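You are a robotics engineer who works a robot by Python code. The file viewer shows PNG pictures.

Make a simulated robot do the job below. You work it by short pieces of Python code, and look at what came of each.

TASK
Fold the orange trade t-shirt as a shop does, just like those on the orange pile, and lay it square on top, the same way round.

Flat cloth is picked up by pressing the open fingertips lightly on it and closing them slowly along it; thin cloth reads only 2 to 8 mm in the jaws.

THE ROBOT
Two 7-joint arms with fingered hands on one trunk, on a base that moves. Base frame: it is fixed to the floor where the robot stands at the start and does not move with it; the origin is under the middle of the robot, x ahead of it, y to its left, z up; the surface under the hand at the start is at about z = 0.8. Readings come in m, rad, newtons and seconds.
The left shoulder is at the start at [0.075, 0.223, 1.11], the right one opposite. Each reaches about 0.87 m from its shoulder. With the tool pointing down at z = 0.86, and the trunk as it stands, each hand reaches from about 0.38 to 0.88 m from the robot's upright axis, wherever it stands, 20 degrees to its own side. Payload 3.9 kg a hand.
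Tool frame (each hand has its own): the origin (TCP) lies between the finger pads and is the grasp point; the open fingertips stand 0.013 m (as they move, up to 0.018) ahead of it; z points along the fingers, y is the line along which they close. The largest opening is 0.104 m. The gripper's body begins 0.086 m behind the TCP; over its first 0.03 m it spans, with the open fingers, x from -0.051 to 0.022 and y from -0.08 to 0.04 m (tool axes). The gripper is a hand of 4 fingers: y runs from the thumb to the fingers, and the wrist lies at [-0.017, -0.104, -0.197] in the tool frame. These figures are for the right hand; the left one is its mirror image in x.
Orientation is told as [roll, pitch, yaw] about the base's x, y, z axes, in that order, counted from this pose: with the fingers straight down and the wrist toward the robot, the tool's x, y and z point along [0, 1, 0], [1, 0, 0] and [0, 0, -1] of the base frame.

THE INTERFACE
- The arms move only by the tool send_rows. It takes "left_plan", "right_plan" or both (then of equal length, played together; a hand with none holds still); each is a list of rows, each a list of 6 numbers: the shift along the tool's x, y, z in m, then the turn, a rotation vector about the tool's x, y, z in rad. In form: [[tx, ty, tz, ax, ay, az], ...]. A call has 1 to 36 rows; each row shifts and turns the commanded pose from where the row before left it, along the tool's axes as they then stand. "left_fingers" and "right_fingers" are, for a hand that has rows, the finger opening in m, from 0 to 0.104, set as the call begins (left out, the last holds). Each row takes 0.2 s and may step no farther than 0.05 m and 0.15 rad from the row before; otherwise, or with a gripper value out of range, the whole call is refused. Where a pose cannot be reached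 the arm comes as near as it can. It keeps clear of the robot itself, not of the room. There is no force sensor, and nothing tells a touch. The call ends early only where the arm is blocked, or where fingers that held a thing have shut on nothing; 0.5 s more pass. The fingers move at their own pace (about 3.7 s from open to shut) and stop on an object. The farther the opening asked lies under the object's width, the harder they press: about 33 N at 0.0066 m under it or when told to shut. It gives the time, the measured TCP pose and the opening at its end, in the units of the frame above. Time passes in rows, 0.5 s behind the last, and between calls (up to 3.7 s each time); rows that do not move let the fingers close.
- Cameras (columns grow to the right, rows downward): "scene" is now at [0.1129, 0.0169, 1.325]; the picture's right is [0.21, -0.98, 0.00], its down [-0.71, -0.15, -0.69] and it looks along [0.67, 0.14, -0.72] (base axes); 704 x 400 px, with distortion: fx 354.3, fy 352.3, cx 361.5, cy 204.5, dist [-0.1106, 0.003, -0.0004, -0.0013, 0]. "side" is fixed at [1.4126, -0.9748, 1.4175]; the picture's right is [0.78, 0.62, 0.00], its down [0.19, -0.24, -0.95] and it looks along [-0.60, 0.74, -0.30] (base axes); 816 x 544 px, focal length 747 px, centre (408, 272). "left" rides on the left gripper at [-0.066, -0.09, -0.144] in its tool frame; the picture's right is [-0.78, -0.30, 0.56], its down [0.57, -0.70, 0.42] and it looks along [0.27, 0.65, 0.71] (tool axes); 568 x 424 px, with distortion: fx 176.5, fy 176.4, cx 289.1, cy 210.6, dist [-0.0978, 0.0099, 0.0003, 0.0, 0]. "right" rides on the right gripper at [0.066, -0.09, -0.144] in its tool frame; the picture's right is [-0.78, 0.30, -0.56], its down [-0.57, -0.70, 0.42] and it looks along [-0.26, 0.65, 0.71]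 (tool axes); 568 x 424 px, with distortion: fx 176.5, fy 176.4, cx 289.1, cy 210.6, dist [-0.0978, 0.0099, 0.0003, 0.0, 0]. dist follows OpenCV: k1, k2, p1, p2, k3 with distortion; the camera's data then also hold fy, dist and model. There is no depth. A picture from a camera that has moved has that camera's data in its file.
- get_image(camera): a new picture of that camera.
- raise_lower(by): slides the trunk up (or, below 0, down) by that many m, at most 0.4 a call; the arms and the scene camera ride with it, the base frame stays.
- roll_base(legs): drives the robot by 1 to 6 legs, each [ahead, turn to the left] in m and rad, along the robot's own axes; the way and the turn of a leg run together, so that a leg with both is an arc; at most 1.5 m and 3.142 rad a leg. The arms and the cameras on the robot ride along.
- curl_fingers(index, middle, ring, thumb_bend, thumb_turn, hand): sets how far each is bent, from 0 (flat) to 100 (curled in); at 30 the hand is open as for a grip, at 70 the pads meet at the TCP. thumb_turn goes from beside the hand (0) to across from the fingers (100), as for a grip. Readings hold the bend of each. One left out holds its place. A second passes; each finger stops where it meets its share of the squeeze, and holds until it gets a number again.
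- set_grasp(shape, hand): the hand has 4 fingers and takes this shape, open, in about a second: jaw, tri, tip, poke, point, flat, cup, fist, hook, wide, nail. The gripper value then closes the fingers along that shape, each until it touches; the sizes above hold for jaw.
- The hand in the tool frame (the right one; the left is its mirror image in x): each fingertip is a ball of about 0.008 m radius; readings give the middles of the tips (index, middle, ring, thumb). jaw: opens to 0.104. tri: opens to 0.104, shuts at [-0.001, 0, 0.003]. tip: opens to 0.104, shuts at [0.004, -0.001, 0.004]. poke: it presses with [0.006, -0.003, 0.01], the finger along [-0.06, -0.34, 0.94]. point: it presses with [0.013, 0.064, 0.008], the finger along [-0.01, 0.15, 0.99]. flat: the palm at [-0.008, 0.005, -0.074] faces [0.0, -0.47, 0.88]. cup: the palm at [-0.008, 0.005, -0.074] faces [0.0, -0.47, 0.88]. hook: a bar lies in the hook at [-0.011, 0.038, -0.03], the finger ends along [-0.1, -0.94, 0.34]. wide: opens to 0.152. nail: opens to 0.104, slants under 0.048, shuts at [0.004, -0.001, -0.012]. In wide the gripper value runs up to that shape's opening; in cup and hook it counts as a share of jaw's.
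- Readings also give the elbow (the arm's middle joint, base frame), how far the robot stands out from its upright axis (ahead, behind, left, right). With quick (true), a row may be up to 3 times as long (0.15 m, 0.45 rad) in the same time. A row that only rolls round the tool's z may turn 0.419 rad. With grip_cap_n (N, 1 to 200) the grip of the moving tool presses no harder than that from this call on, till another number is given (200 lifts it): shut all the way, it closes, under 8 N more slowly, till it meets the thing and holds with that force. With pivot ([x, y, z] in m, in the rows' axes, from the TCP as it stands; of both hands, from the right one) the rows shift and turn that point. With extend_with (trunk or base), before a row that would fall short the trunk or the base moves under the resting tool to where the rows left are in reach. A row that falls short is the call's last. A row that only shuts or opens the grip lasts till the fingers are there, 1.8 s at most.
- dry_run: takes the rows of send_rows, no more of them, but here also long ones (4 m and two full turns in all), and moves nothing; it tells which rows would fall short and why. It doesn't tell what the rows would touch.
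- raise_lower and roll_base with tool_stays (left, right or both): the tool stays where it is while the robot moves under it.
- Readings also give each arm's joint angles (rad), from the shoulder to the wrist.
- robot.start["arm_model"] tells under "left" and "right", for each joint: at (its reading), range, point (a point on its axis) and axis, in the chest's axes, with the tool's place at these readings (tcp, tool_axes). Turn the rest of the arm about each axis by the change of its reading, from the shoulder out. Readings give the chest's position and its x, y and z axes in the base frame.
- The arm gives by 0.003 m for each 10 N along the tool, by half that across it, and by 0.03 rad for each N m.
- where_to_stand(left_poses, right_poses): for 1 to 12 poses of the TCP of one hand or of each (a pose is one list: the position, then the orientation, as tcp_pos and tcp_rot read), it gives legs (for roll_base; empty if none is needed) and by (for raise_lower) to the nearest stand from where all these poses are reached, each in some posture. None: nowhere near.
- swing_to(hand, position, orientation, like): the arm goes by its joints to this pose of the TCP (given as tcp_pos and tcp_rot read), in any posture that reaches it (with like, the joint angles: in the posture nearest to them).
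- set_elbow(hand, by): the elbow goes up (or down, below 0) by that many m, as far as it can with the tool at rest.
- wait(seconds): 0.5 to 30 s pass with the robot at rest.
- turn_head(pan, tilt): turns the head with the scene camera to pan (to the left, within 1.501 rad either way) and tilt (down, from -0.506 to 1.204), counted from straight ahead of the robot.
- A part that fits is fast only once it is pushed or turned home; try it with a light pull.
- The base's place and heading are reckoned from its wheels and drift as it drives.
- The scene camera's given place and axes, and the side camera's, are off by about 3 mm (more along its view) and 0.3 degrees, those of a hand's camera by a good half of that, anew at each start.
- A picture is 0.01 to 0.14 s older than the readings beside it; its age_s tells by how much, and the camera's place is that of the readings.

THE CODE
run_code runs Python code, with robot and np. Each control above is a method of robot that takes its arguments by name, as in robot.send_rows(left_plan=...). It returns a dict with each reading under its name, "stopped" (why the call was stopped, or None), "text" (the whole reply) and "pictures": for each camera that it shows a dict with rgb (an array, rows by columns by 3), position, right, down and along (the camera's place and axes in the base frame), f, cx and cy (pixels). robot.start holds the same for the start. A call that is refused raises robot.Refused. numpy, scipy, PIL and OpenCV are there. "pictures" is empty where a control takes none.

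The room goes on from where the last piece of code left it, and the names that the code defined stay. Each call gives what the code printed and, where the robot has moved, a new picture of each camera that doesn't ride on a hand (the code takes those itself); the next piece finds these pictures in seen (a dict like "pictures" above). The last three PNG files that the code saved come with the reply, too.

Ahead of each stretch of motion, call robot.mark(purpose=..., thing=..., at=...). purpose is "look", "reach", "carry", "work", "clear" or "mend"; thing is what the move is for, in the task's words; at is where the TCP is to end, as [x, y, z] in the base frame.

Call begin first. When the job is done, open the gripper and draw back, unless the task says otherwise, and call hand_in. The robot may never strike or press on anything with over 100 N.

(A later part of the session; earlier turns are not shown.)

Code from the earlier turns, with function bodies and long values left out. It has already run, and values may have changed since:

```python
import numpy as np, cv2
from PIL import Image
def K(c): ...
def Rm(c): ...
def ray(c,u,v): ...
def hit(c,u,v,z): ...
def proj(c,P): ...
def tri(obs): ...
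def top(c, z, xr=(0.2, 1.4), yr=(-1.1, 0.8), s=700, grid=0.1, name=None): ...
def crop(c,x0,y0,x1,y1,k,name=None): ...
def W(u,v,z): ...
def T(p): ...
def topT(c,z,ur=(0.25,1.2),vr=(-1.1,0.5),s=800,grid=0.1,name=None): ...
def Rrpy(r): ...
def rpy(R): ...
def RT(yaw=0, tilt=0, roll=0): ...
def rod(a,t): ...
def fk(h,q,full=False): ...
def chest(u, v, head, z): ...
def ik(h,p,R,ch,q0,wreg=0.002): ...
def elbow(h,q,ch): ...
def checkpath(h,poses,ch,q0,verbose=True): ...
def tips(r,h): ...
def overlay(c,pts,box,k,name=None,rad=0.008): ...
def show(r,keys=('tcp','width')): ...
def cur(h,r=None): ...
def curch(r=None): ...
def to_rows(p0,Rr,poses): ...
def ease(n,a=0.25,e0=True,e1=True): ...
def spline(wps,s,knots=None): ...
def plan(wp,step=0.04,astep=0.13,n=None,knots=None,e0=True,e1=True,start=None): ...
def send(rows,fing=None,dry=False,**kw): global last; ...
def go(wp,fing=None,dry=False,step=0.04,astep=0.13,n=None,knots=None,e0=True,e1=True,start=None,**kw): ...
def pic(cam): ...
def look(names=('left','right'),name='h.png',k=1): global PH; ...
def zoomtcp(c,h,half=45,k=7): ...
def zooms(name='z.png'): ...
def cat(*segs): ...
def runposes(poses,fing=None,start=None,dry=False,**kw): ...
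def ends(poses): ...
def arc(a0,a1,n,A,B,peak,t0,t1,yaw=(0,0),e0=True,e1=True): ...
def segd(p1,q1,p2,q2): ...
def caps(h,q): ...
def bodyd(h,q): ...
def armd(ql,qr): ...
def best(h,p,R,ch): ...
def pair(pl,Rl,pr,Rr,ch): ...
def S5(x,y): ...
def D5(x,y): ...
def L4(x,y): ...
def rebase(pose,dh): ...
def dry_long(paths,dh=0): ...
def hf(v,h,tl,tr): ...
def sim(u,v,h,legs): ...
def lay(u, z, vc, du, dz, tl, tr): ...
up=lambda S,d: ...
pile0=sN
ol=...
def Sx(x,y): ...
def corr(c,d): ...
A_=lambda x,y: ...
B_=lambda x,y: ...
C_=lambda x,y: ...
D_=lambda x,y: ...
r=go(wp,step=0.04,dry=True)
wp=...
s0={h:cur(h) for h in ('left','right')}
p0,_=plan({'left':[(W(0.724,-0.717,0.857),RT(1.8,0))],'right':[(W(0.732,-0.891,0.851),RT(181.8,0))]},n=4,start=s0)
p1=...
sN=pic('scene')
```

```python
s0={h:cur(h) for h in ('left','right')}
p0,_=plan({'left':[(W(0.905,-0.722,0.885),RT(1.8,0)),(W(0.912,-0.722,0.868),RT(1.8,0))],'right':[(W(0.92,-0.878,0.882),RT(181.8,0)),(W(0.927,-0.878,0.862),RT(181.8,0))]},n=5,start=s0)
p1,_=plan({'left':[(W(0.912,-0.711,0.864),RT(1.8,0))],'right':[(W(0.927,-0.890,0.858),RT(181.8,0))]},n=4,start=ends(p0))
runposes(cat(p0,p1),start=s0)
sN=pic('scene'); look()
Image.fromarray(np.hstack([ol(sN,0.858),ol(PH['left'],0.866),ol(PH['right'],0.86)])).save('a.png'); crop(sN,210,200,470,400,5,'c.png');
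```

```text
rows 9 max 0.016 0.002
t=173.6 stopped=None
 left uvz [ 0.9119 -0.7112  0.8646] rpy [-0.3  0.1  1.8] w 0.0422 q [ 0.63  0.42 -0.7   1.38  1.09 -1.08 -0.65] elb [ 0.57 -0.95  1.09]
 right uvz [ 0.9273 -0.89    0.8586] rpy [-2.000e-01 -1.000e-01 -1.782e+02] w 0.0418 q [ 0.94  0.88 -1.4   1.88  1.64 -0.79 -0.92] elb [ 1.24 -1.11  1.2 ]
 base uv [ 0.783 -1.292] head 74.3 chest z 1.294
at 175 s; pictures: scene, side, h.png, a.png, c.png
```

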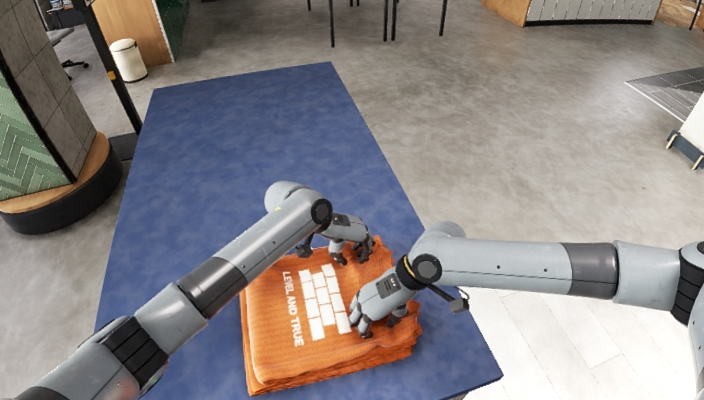

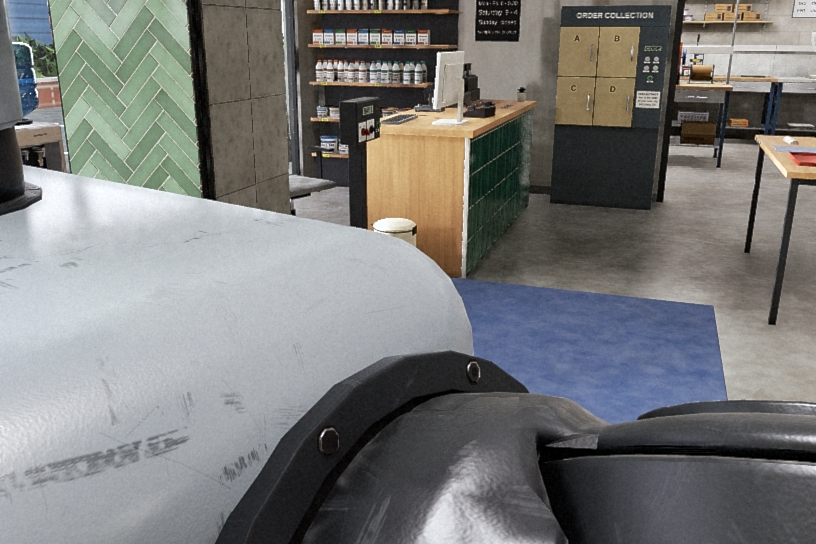

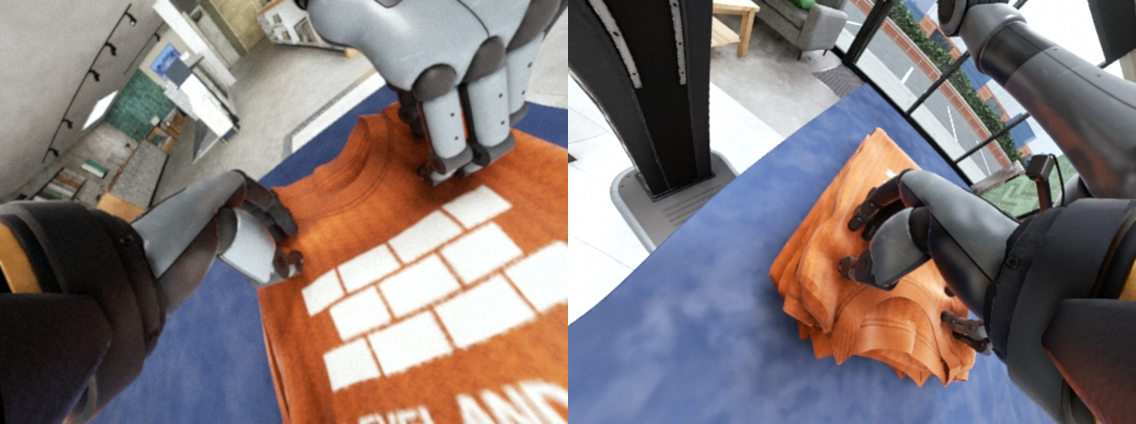

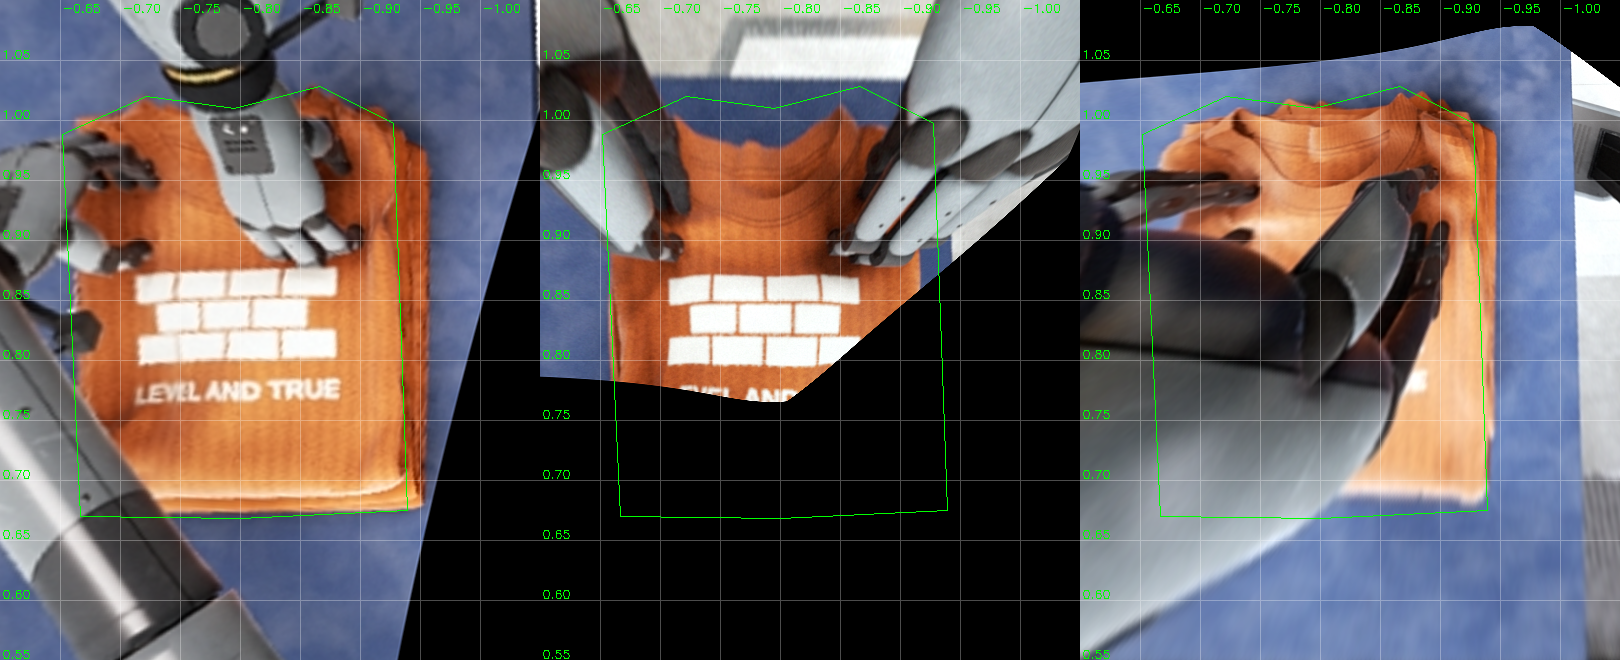

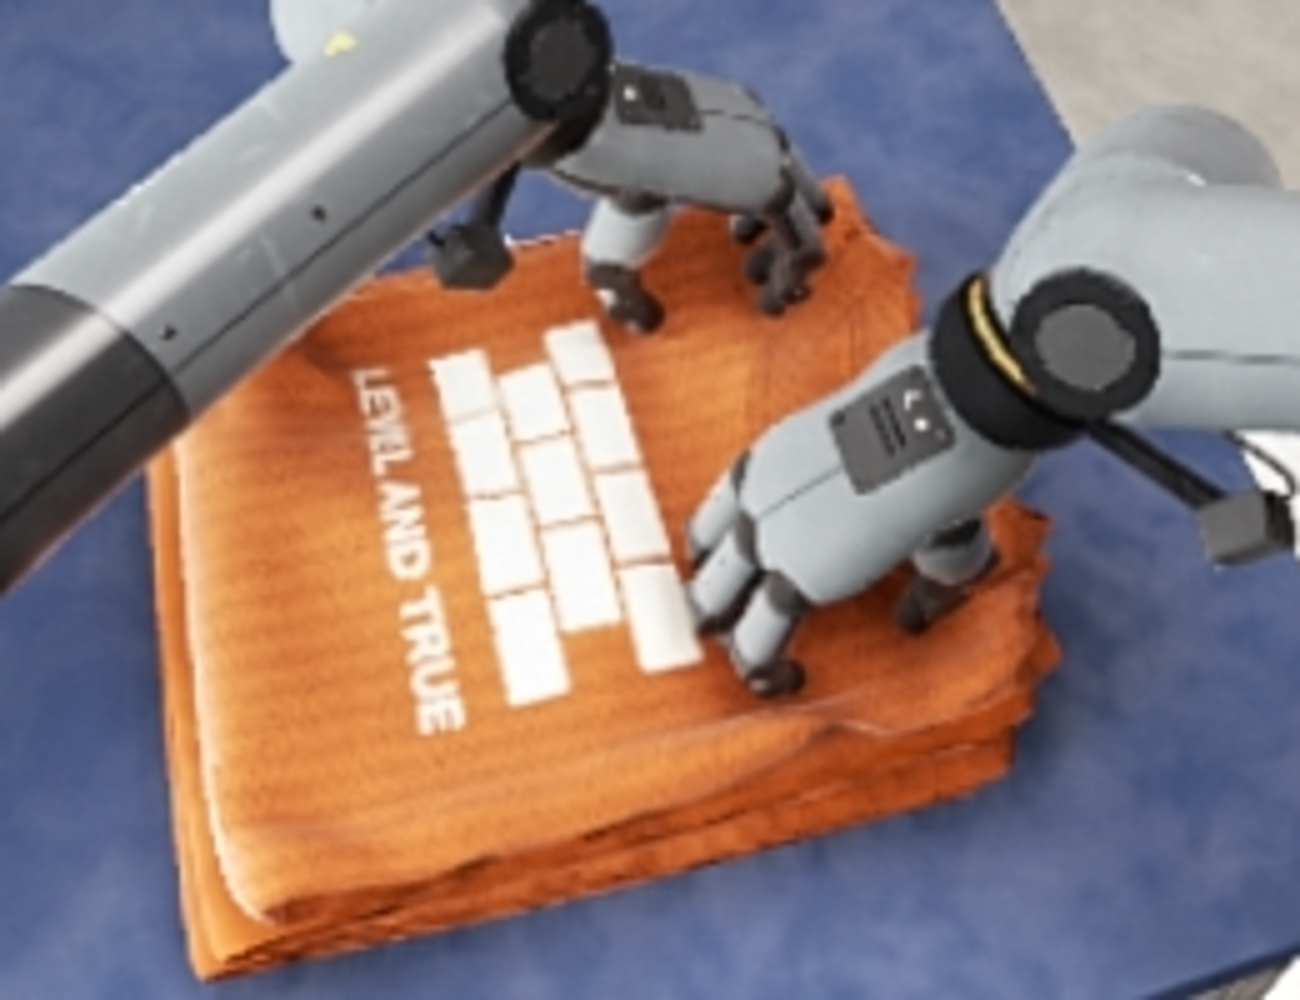

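```python
robot.mark(purpose='clear',thing='folded orange t-shirt on the pile',at=W(1.16,-0.87,0.99).tolist())
s0={h:cur(h) for h in ('left','right')}
p0,_=plan({'left':[(W(0.912,-0.711,0.905),RT(1.8,0))],'right':[(W(0.927,-0.890,0.90),RT(181.8,0))]},n=3,start=s0)
p1,_=plan({'left':[(W(0.84,-0.715,0.965),RT(5,0)),(W(0.54,-0.74,1.0),RT(15,0))],'right':[(W(0.975,-0.888,0.955),RT(175,0)),(W(1.17,-0.87,0.99),RT(150,0))]},step=0.04,start=ends(p0))
r=runposes(cat(p0,p1),start=s0,dry=True)
if 'every row' in r['text']:
    runposes(p0,start=s0)
    runposes(p1,start=ends(p0),fing={'left':0.10,'right':0.10})
    sN=pic('scene'); look()
    kw=dict(ur=(0.6,1.1),vr=(-1.02,-0.58),s=1600,grid=0.05)
    Image.fromarray(np.hstack([ol(sN,0.86),ol(pile0,0.834)])).save('a.png'); crop(sN,210,200,470,400,5,'c.png')
```

```text
rows 16 max 0.039 0.055
DRY every row is in reach
left fingertips at the last pose, as now bent (base frame): [[0.778, -0.509, 0.994], [0.77, -0.491, 0.994], [0.754, -0.478, 0.998], [0.743, -0.523, 0.995]]
right fingertips at the last pose, as now bent (base frame): [[1.371, -0.427, 0.987], [1.374, -0.407, 0.987], [1.382, -0.388, 0.99], [1.416, -0.426, 0.989]]
rows 3 max 0.016 0.002
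t=175.9 stopped=None
 left uvz [ 0.9121 -0.7106  0.9042] rpy [0.3 0.  1.8] w 0.0385 q [ 0.64  0.46 -0.68  1.49  1.09 -1.14 -0.58] elb [ 0.56 -0.95  1.09]
 right uvz [ 0.9269 -0.89    0.8992] rpy [   0.4    0.3 -178.2] w 0.0381 q [ 1.    0.94 -1.37  1.96  1.68 -0.83 -0.86] elb [ 1.25 -1.11  1.22]
 base uv [ 0.783 -1.292] head 74.3 chest z 1.293
rows 13 max 0.039 0.055
t=179.0 stopped=None
 left uvz [ 0.54   -0.74    0.9974] rpy [ 0.  -0.3 14.6] w 0.1006 q [-0.09  1.05  0.17  1.94  1.58 -1.36 -0.82] elb [ 0.35 -1.09  1.15]
 right uvz [ 1.1691 -0.8698  0.9907] rpy [  0.2   0.2 150. ] w 0.0947 q [ 0.91  1.49 -1.12  1.93  2.05 -0.84 -0.93] elb [ 1.31 -1.23  1.31]
 base uv [ 0.783 -1.292] head 74.3 chest z 1.295
at 179 s; pictures: scene, side, h.png, a.png, c.png
```

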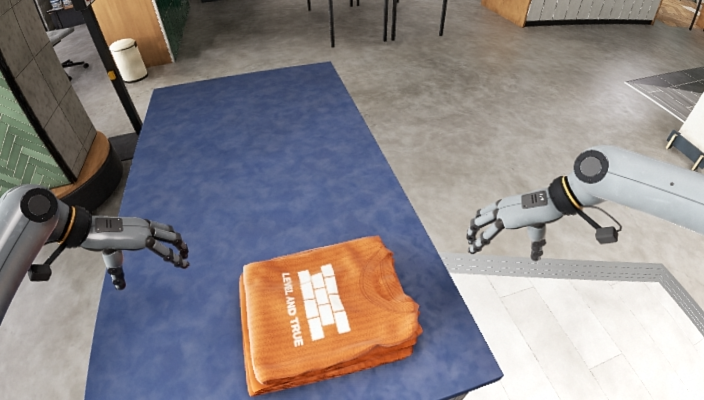

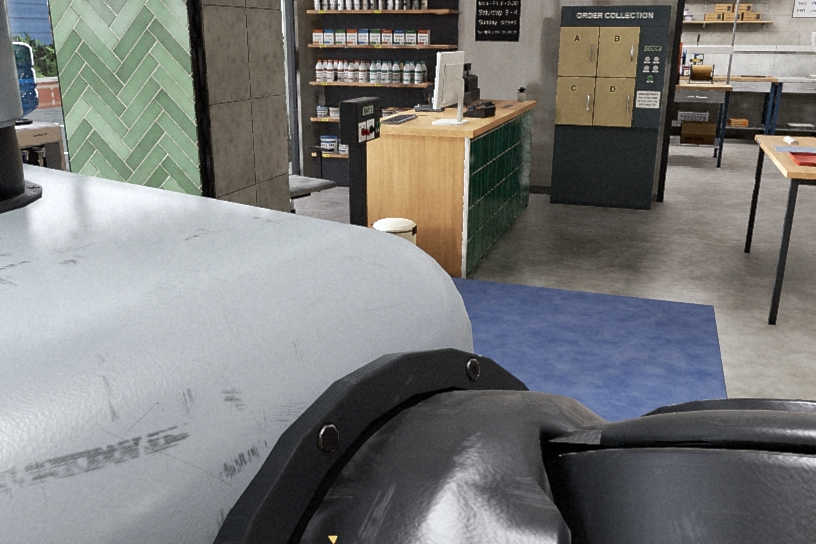

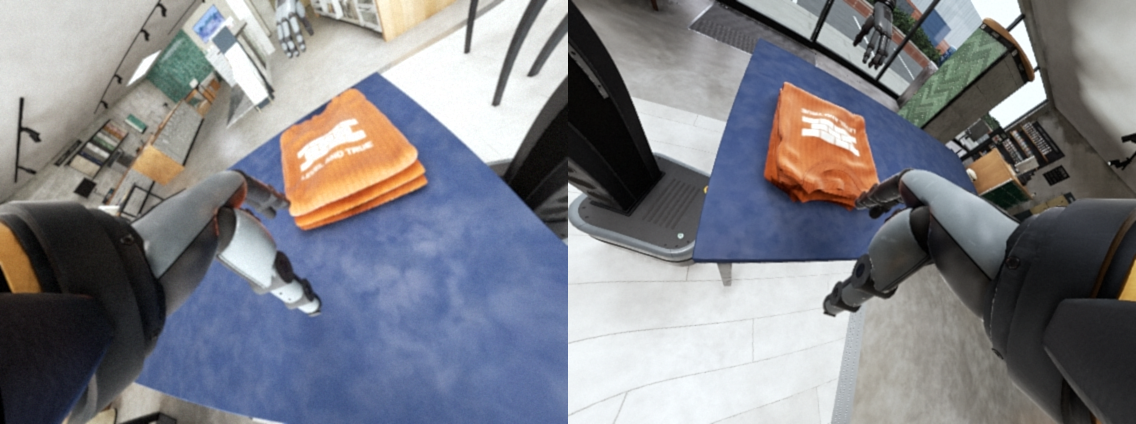

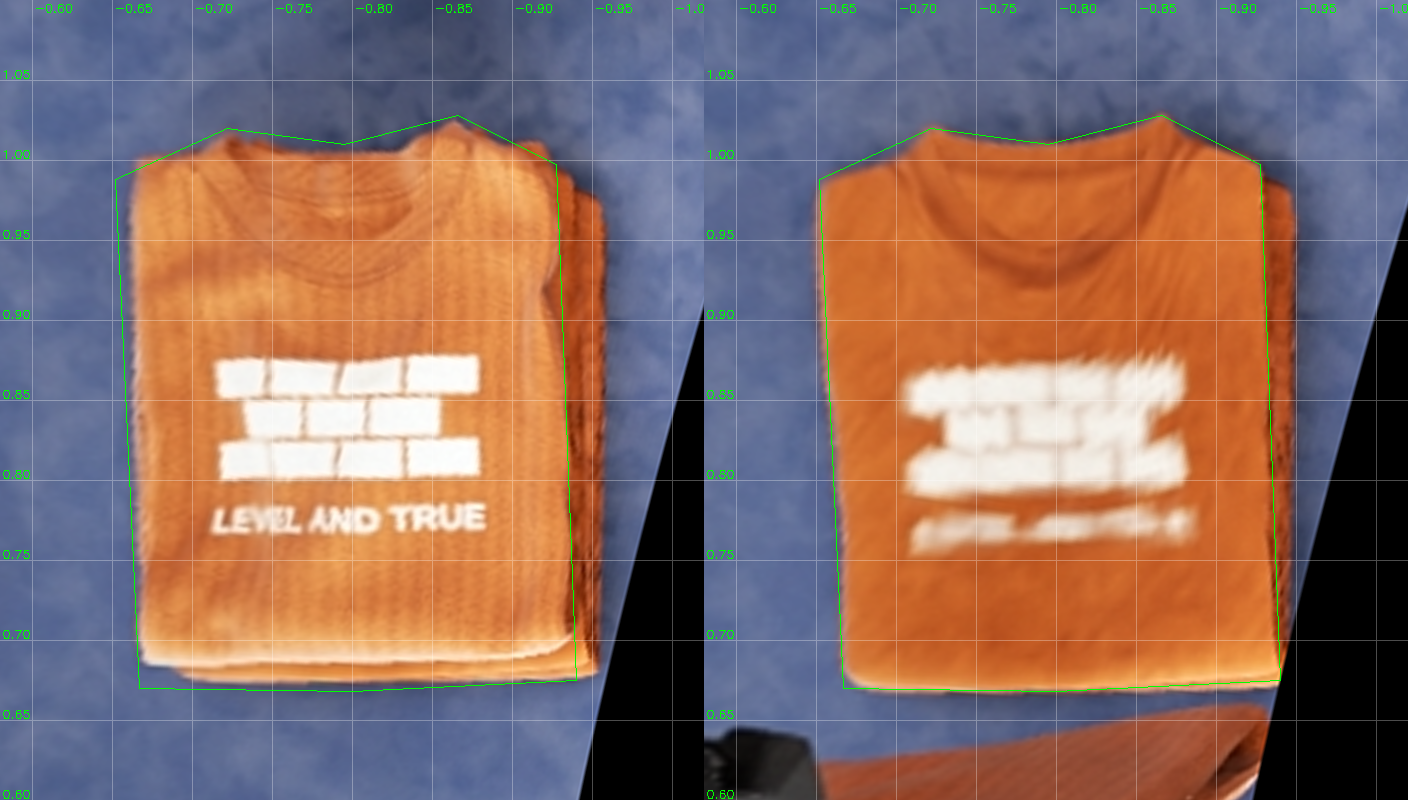

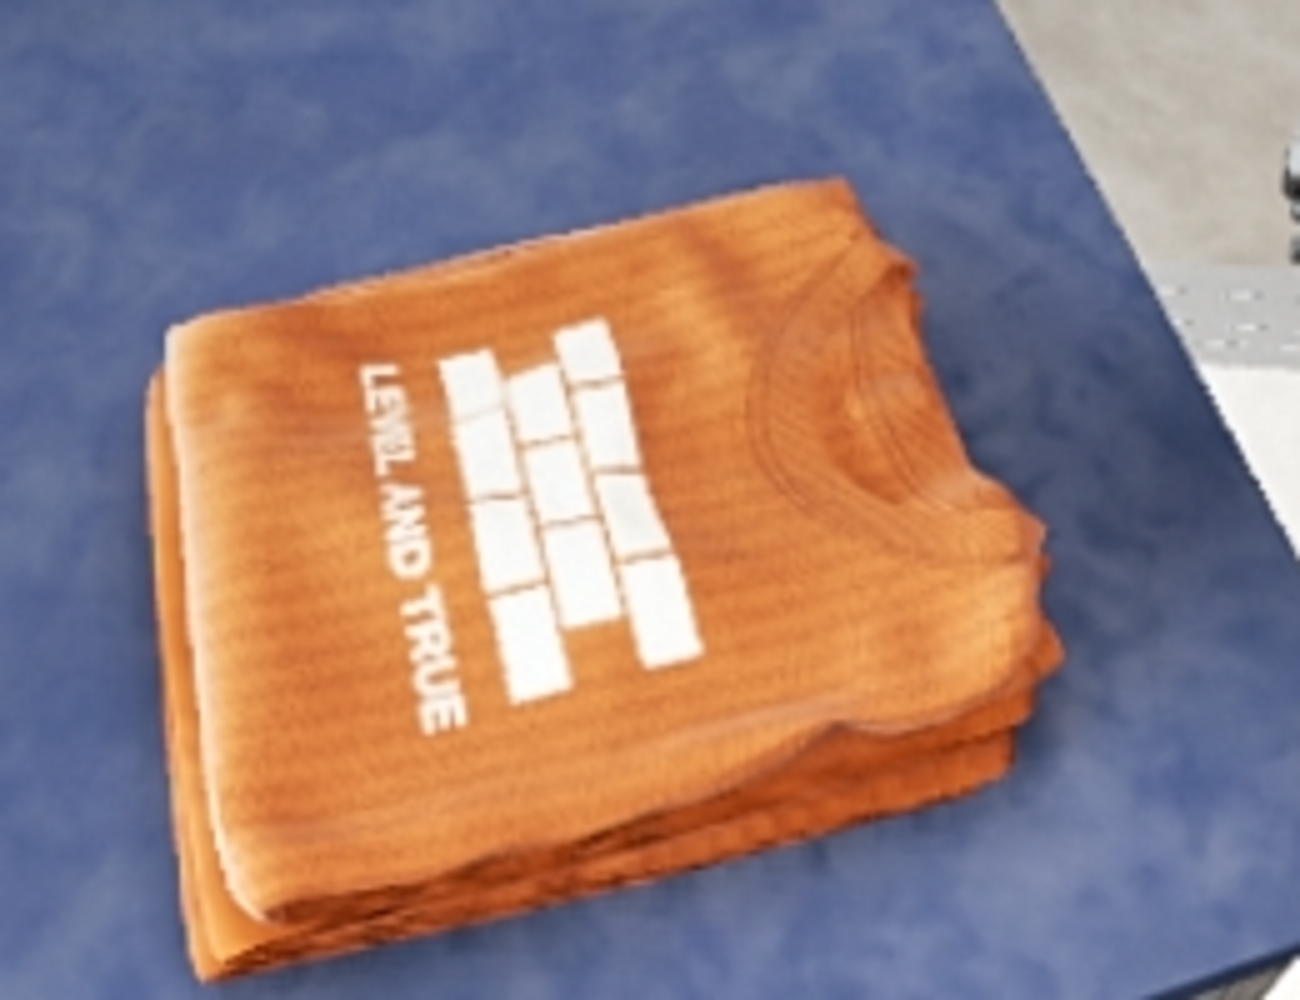

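```python
from PIL import Image
r = robot.get_image(camera="scene")
p = r["pictures"]["scene"]
im = Image.fromarray(np.asarray(p["rgb"]).astype(np.uint8))
im.resize((im.width*2, im.height*2), Image.LANCZOS).save("/tmp/final_scene.png")
print(r["text"][:1500])
```

```text
taken
at 179 s; pictures: final_scene.png
```

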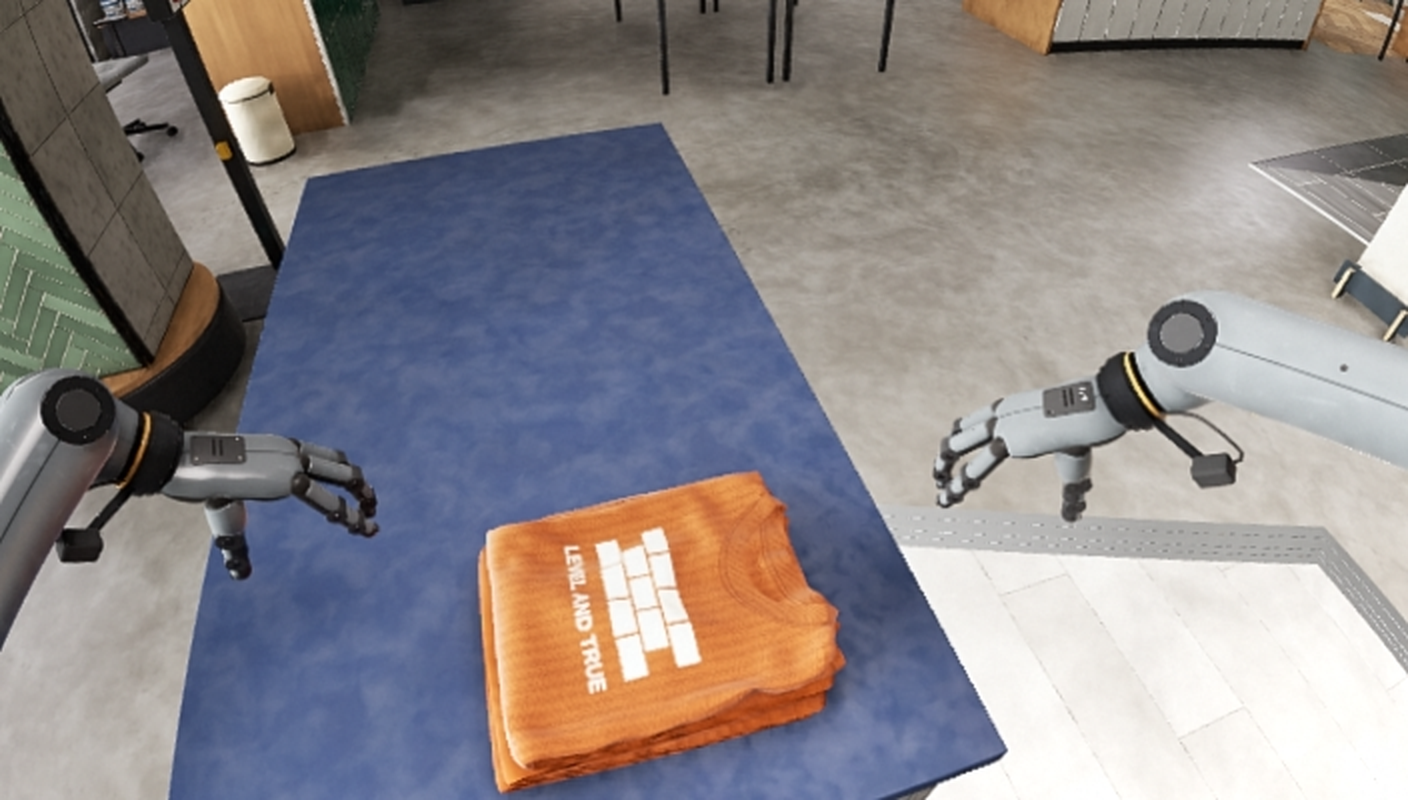

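Request:
hand_in()

```text
Handed in.
```

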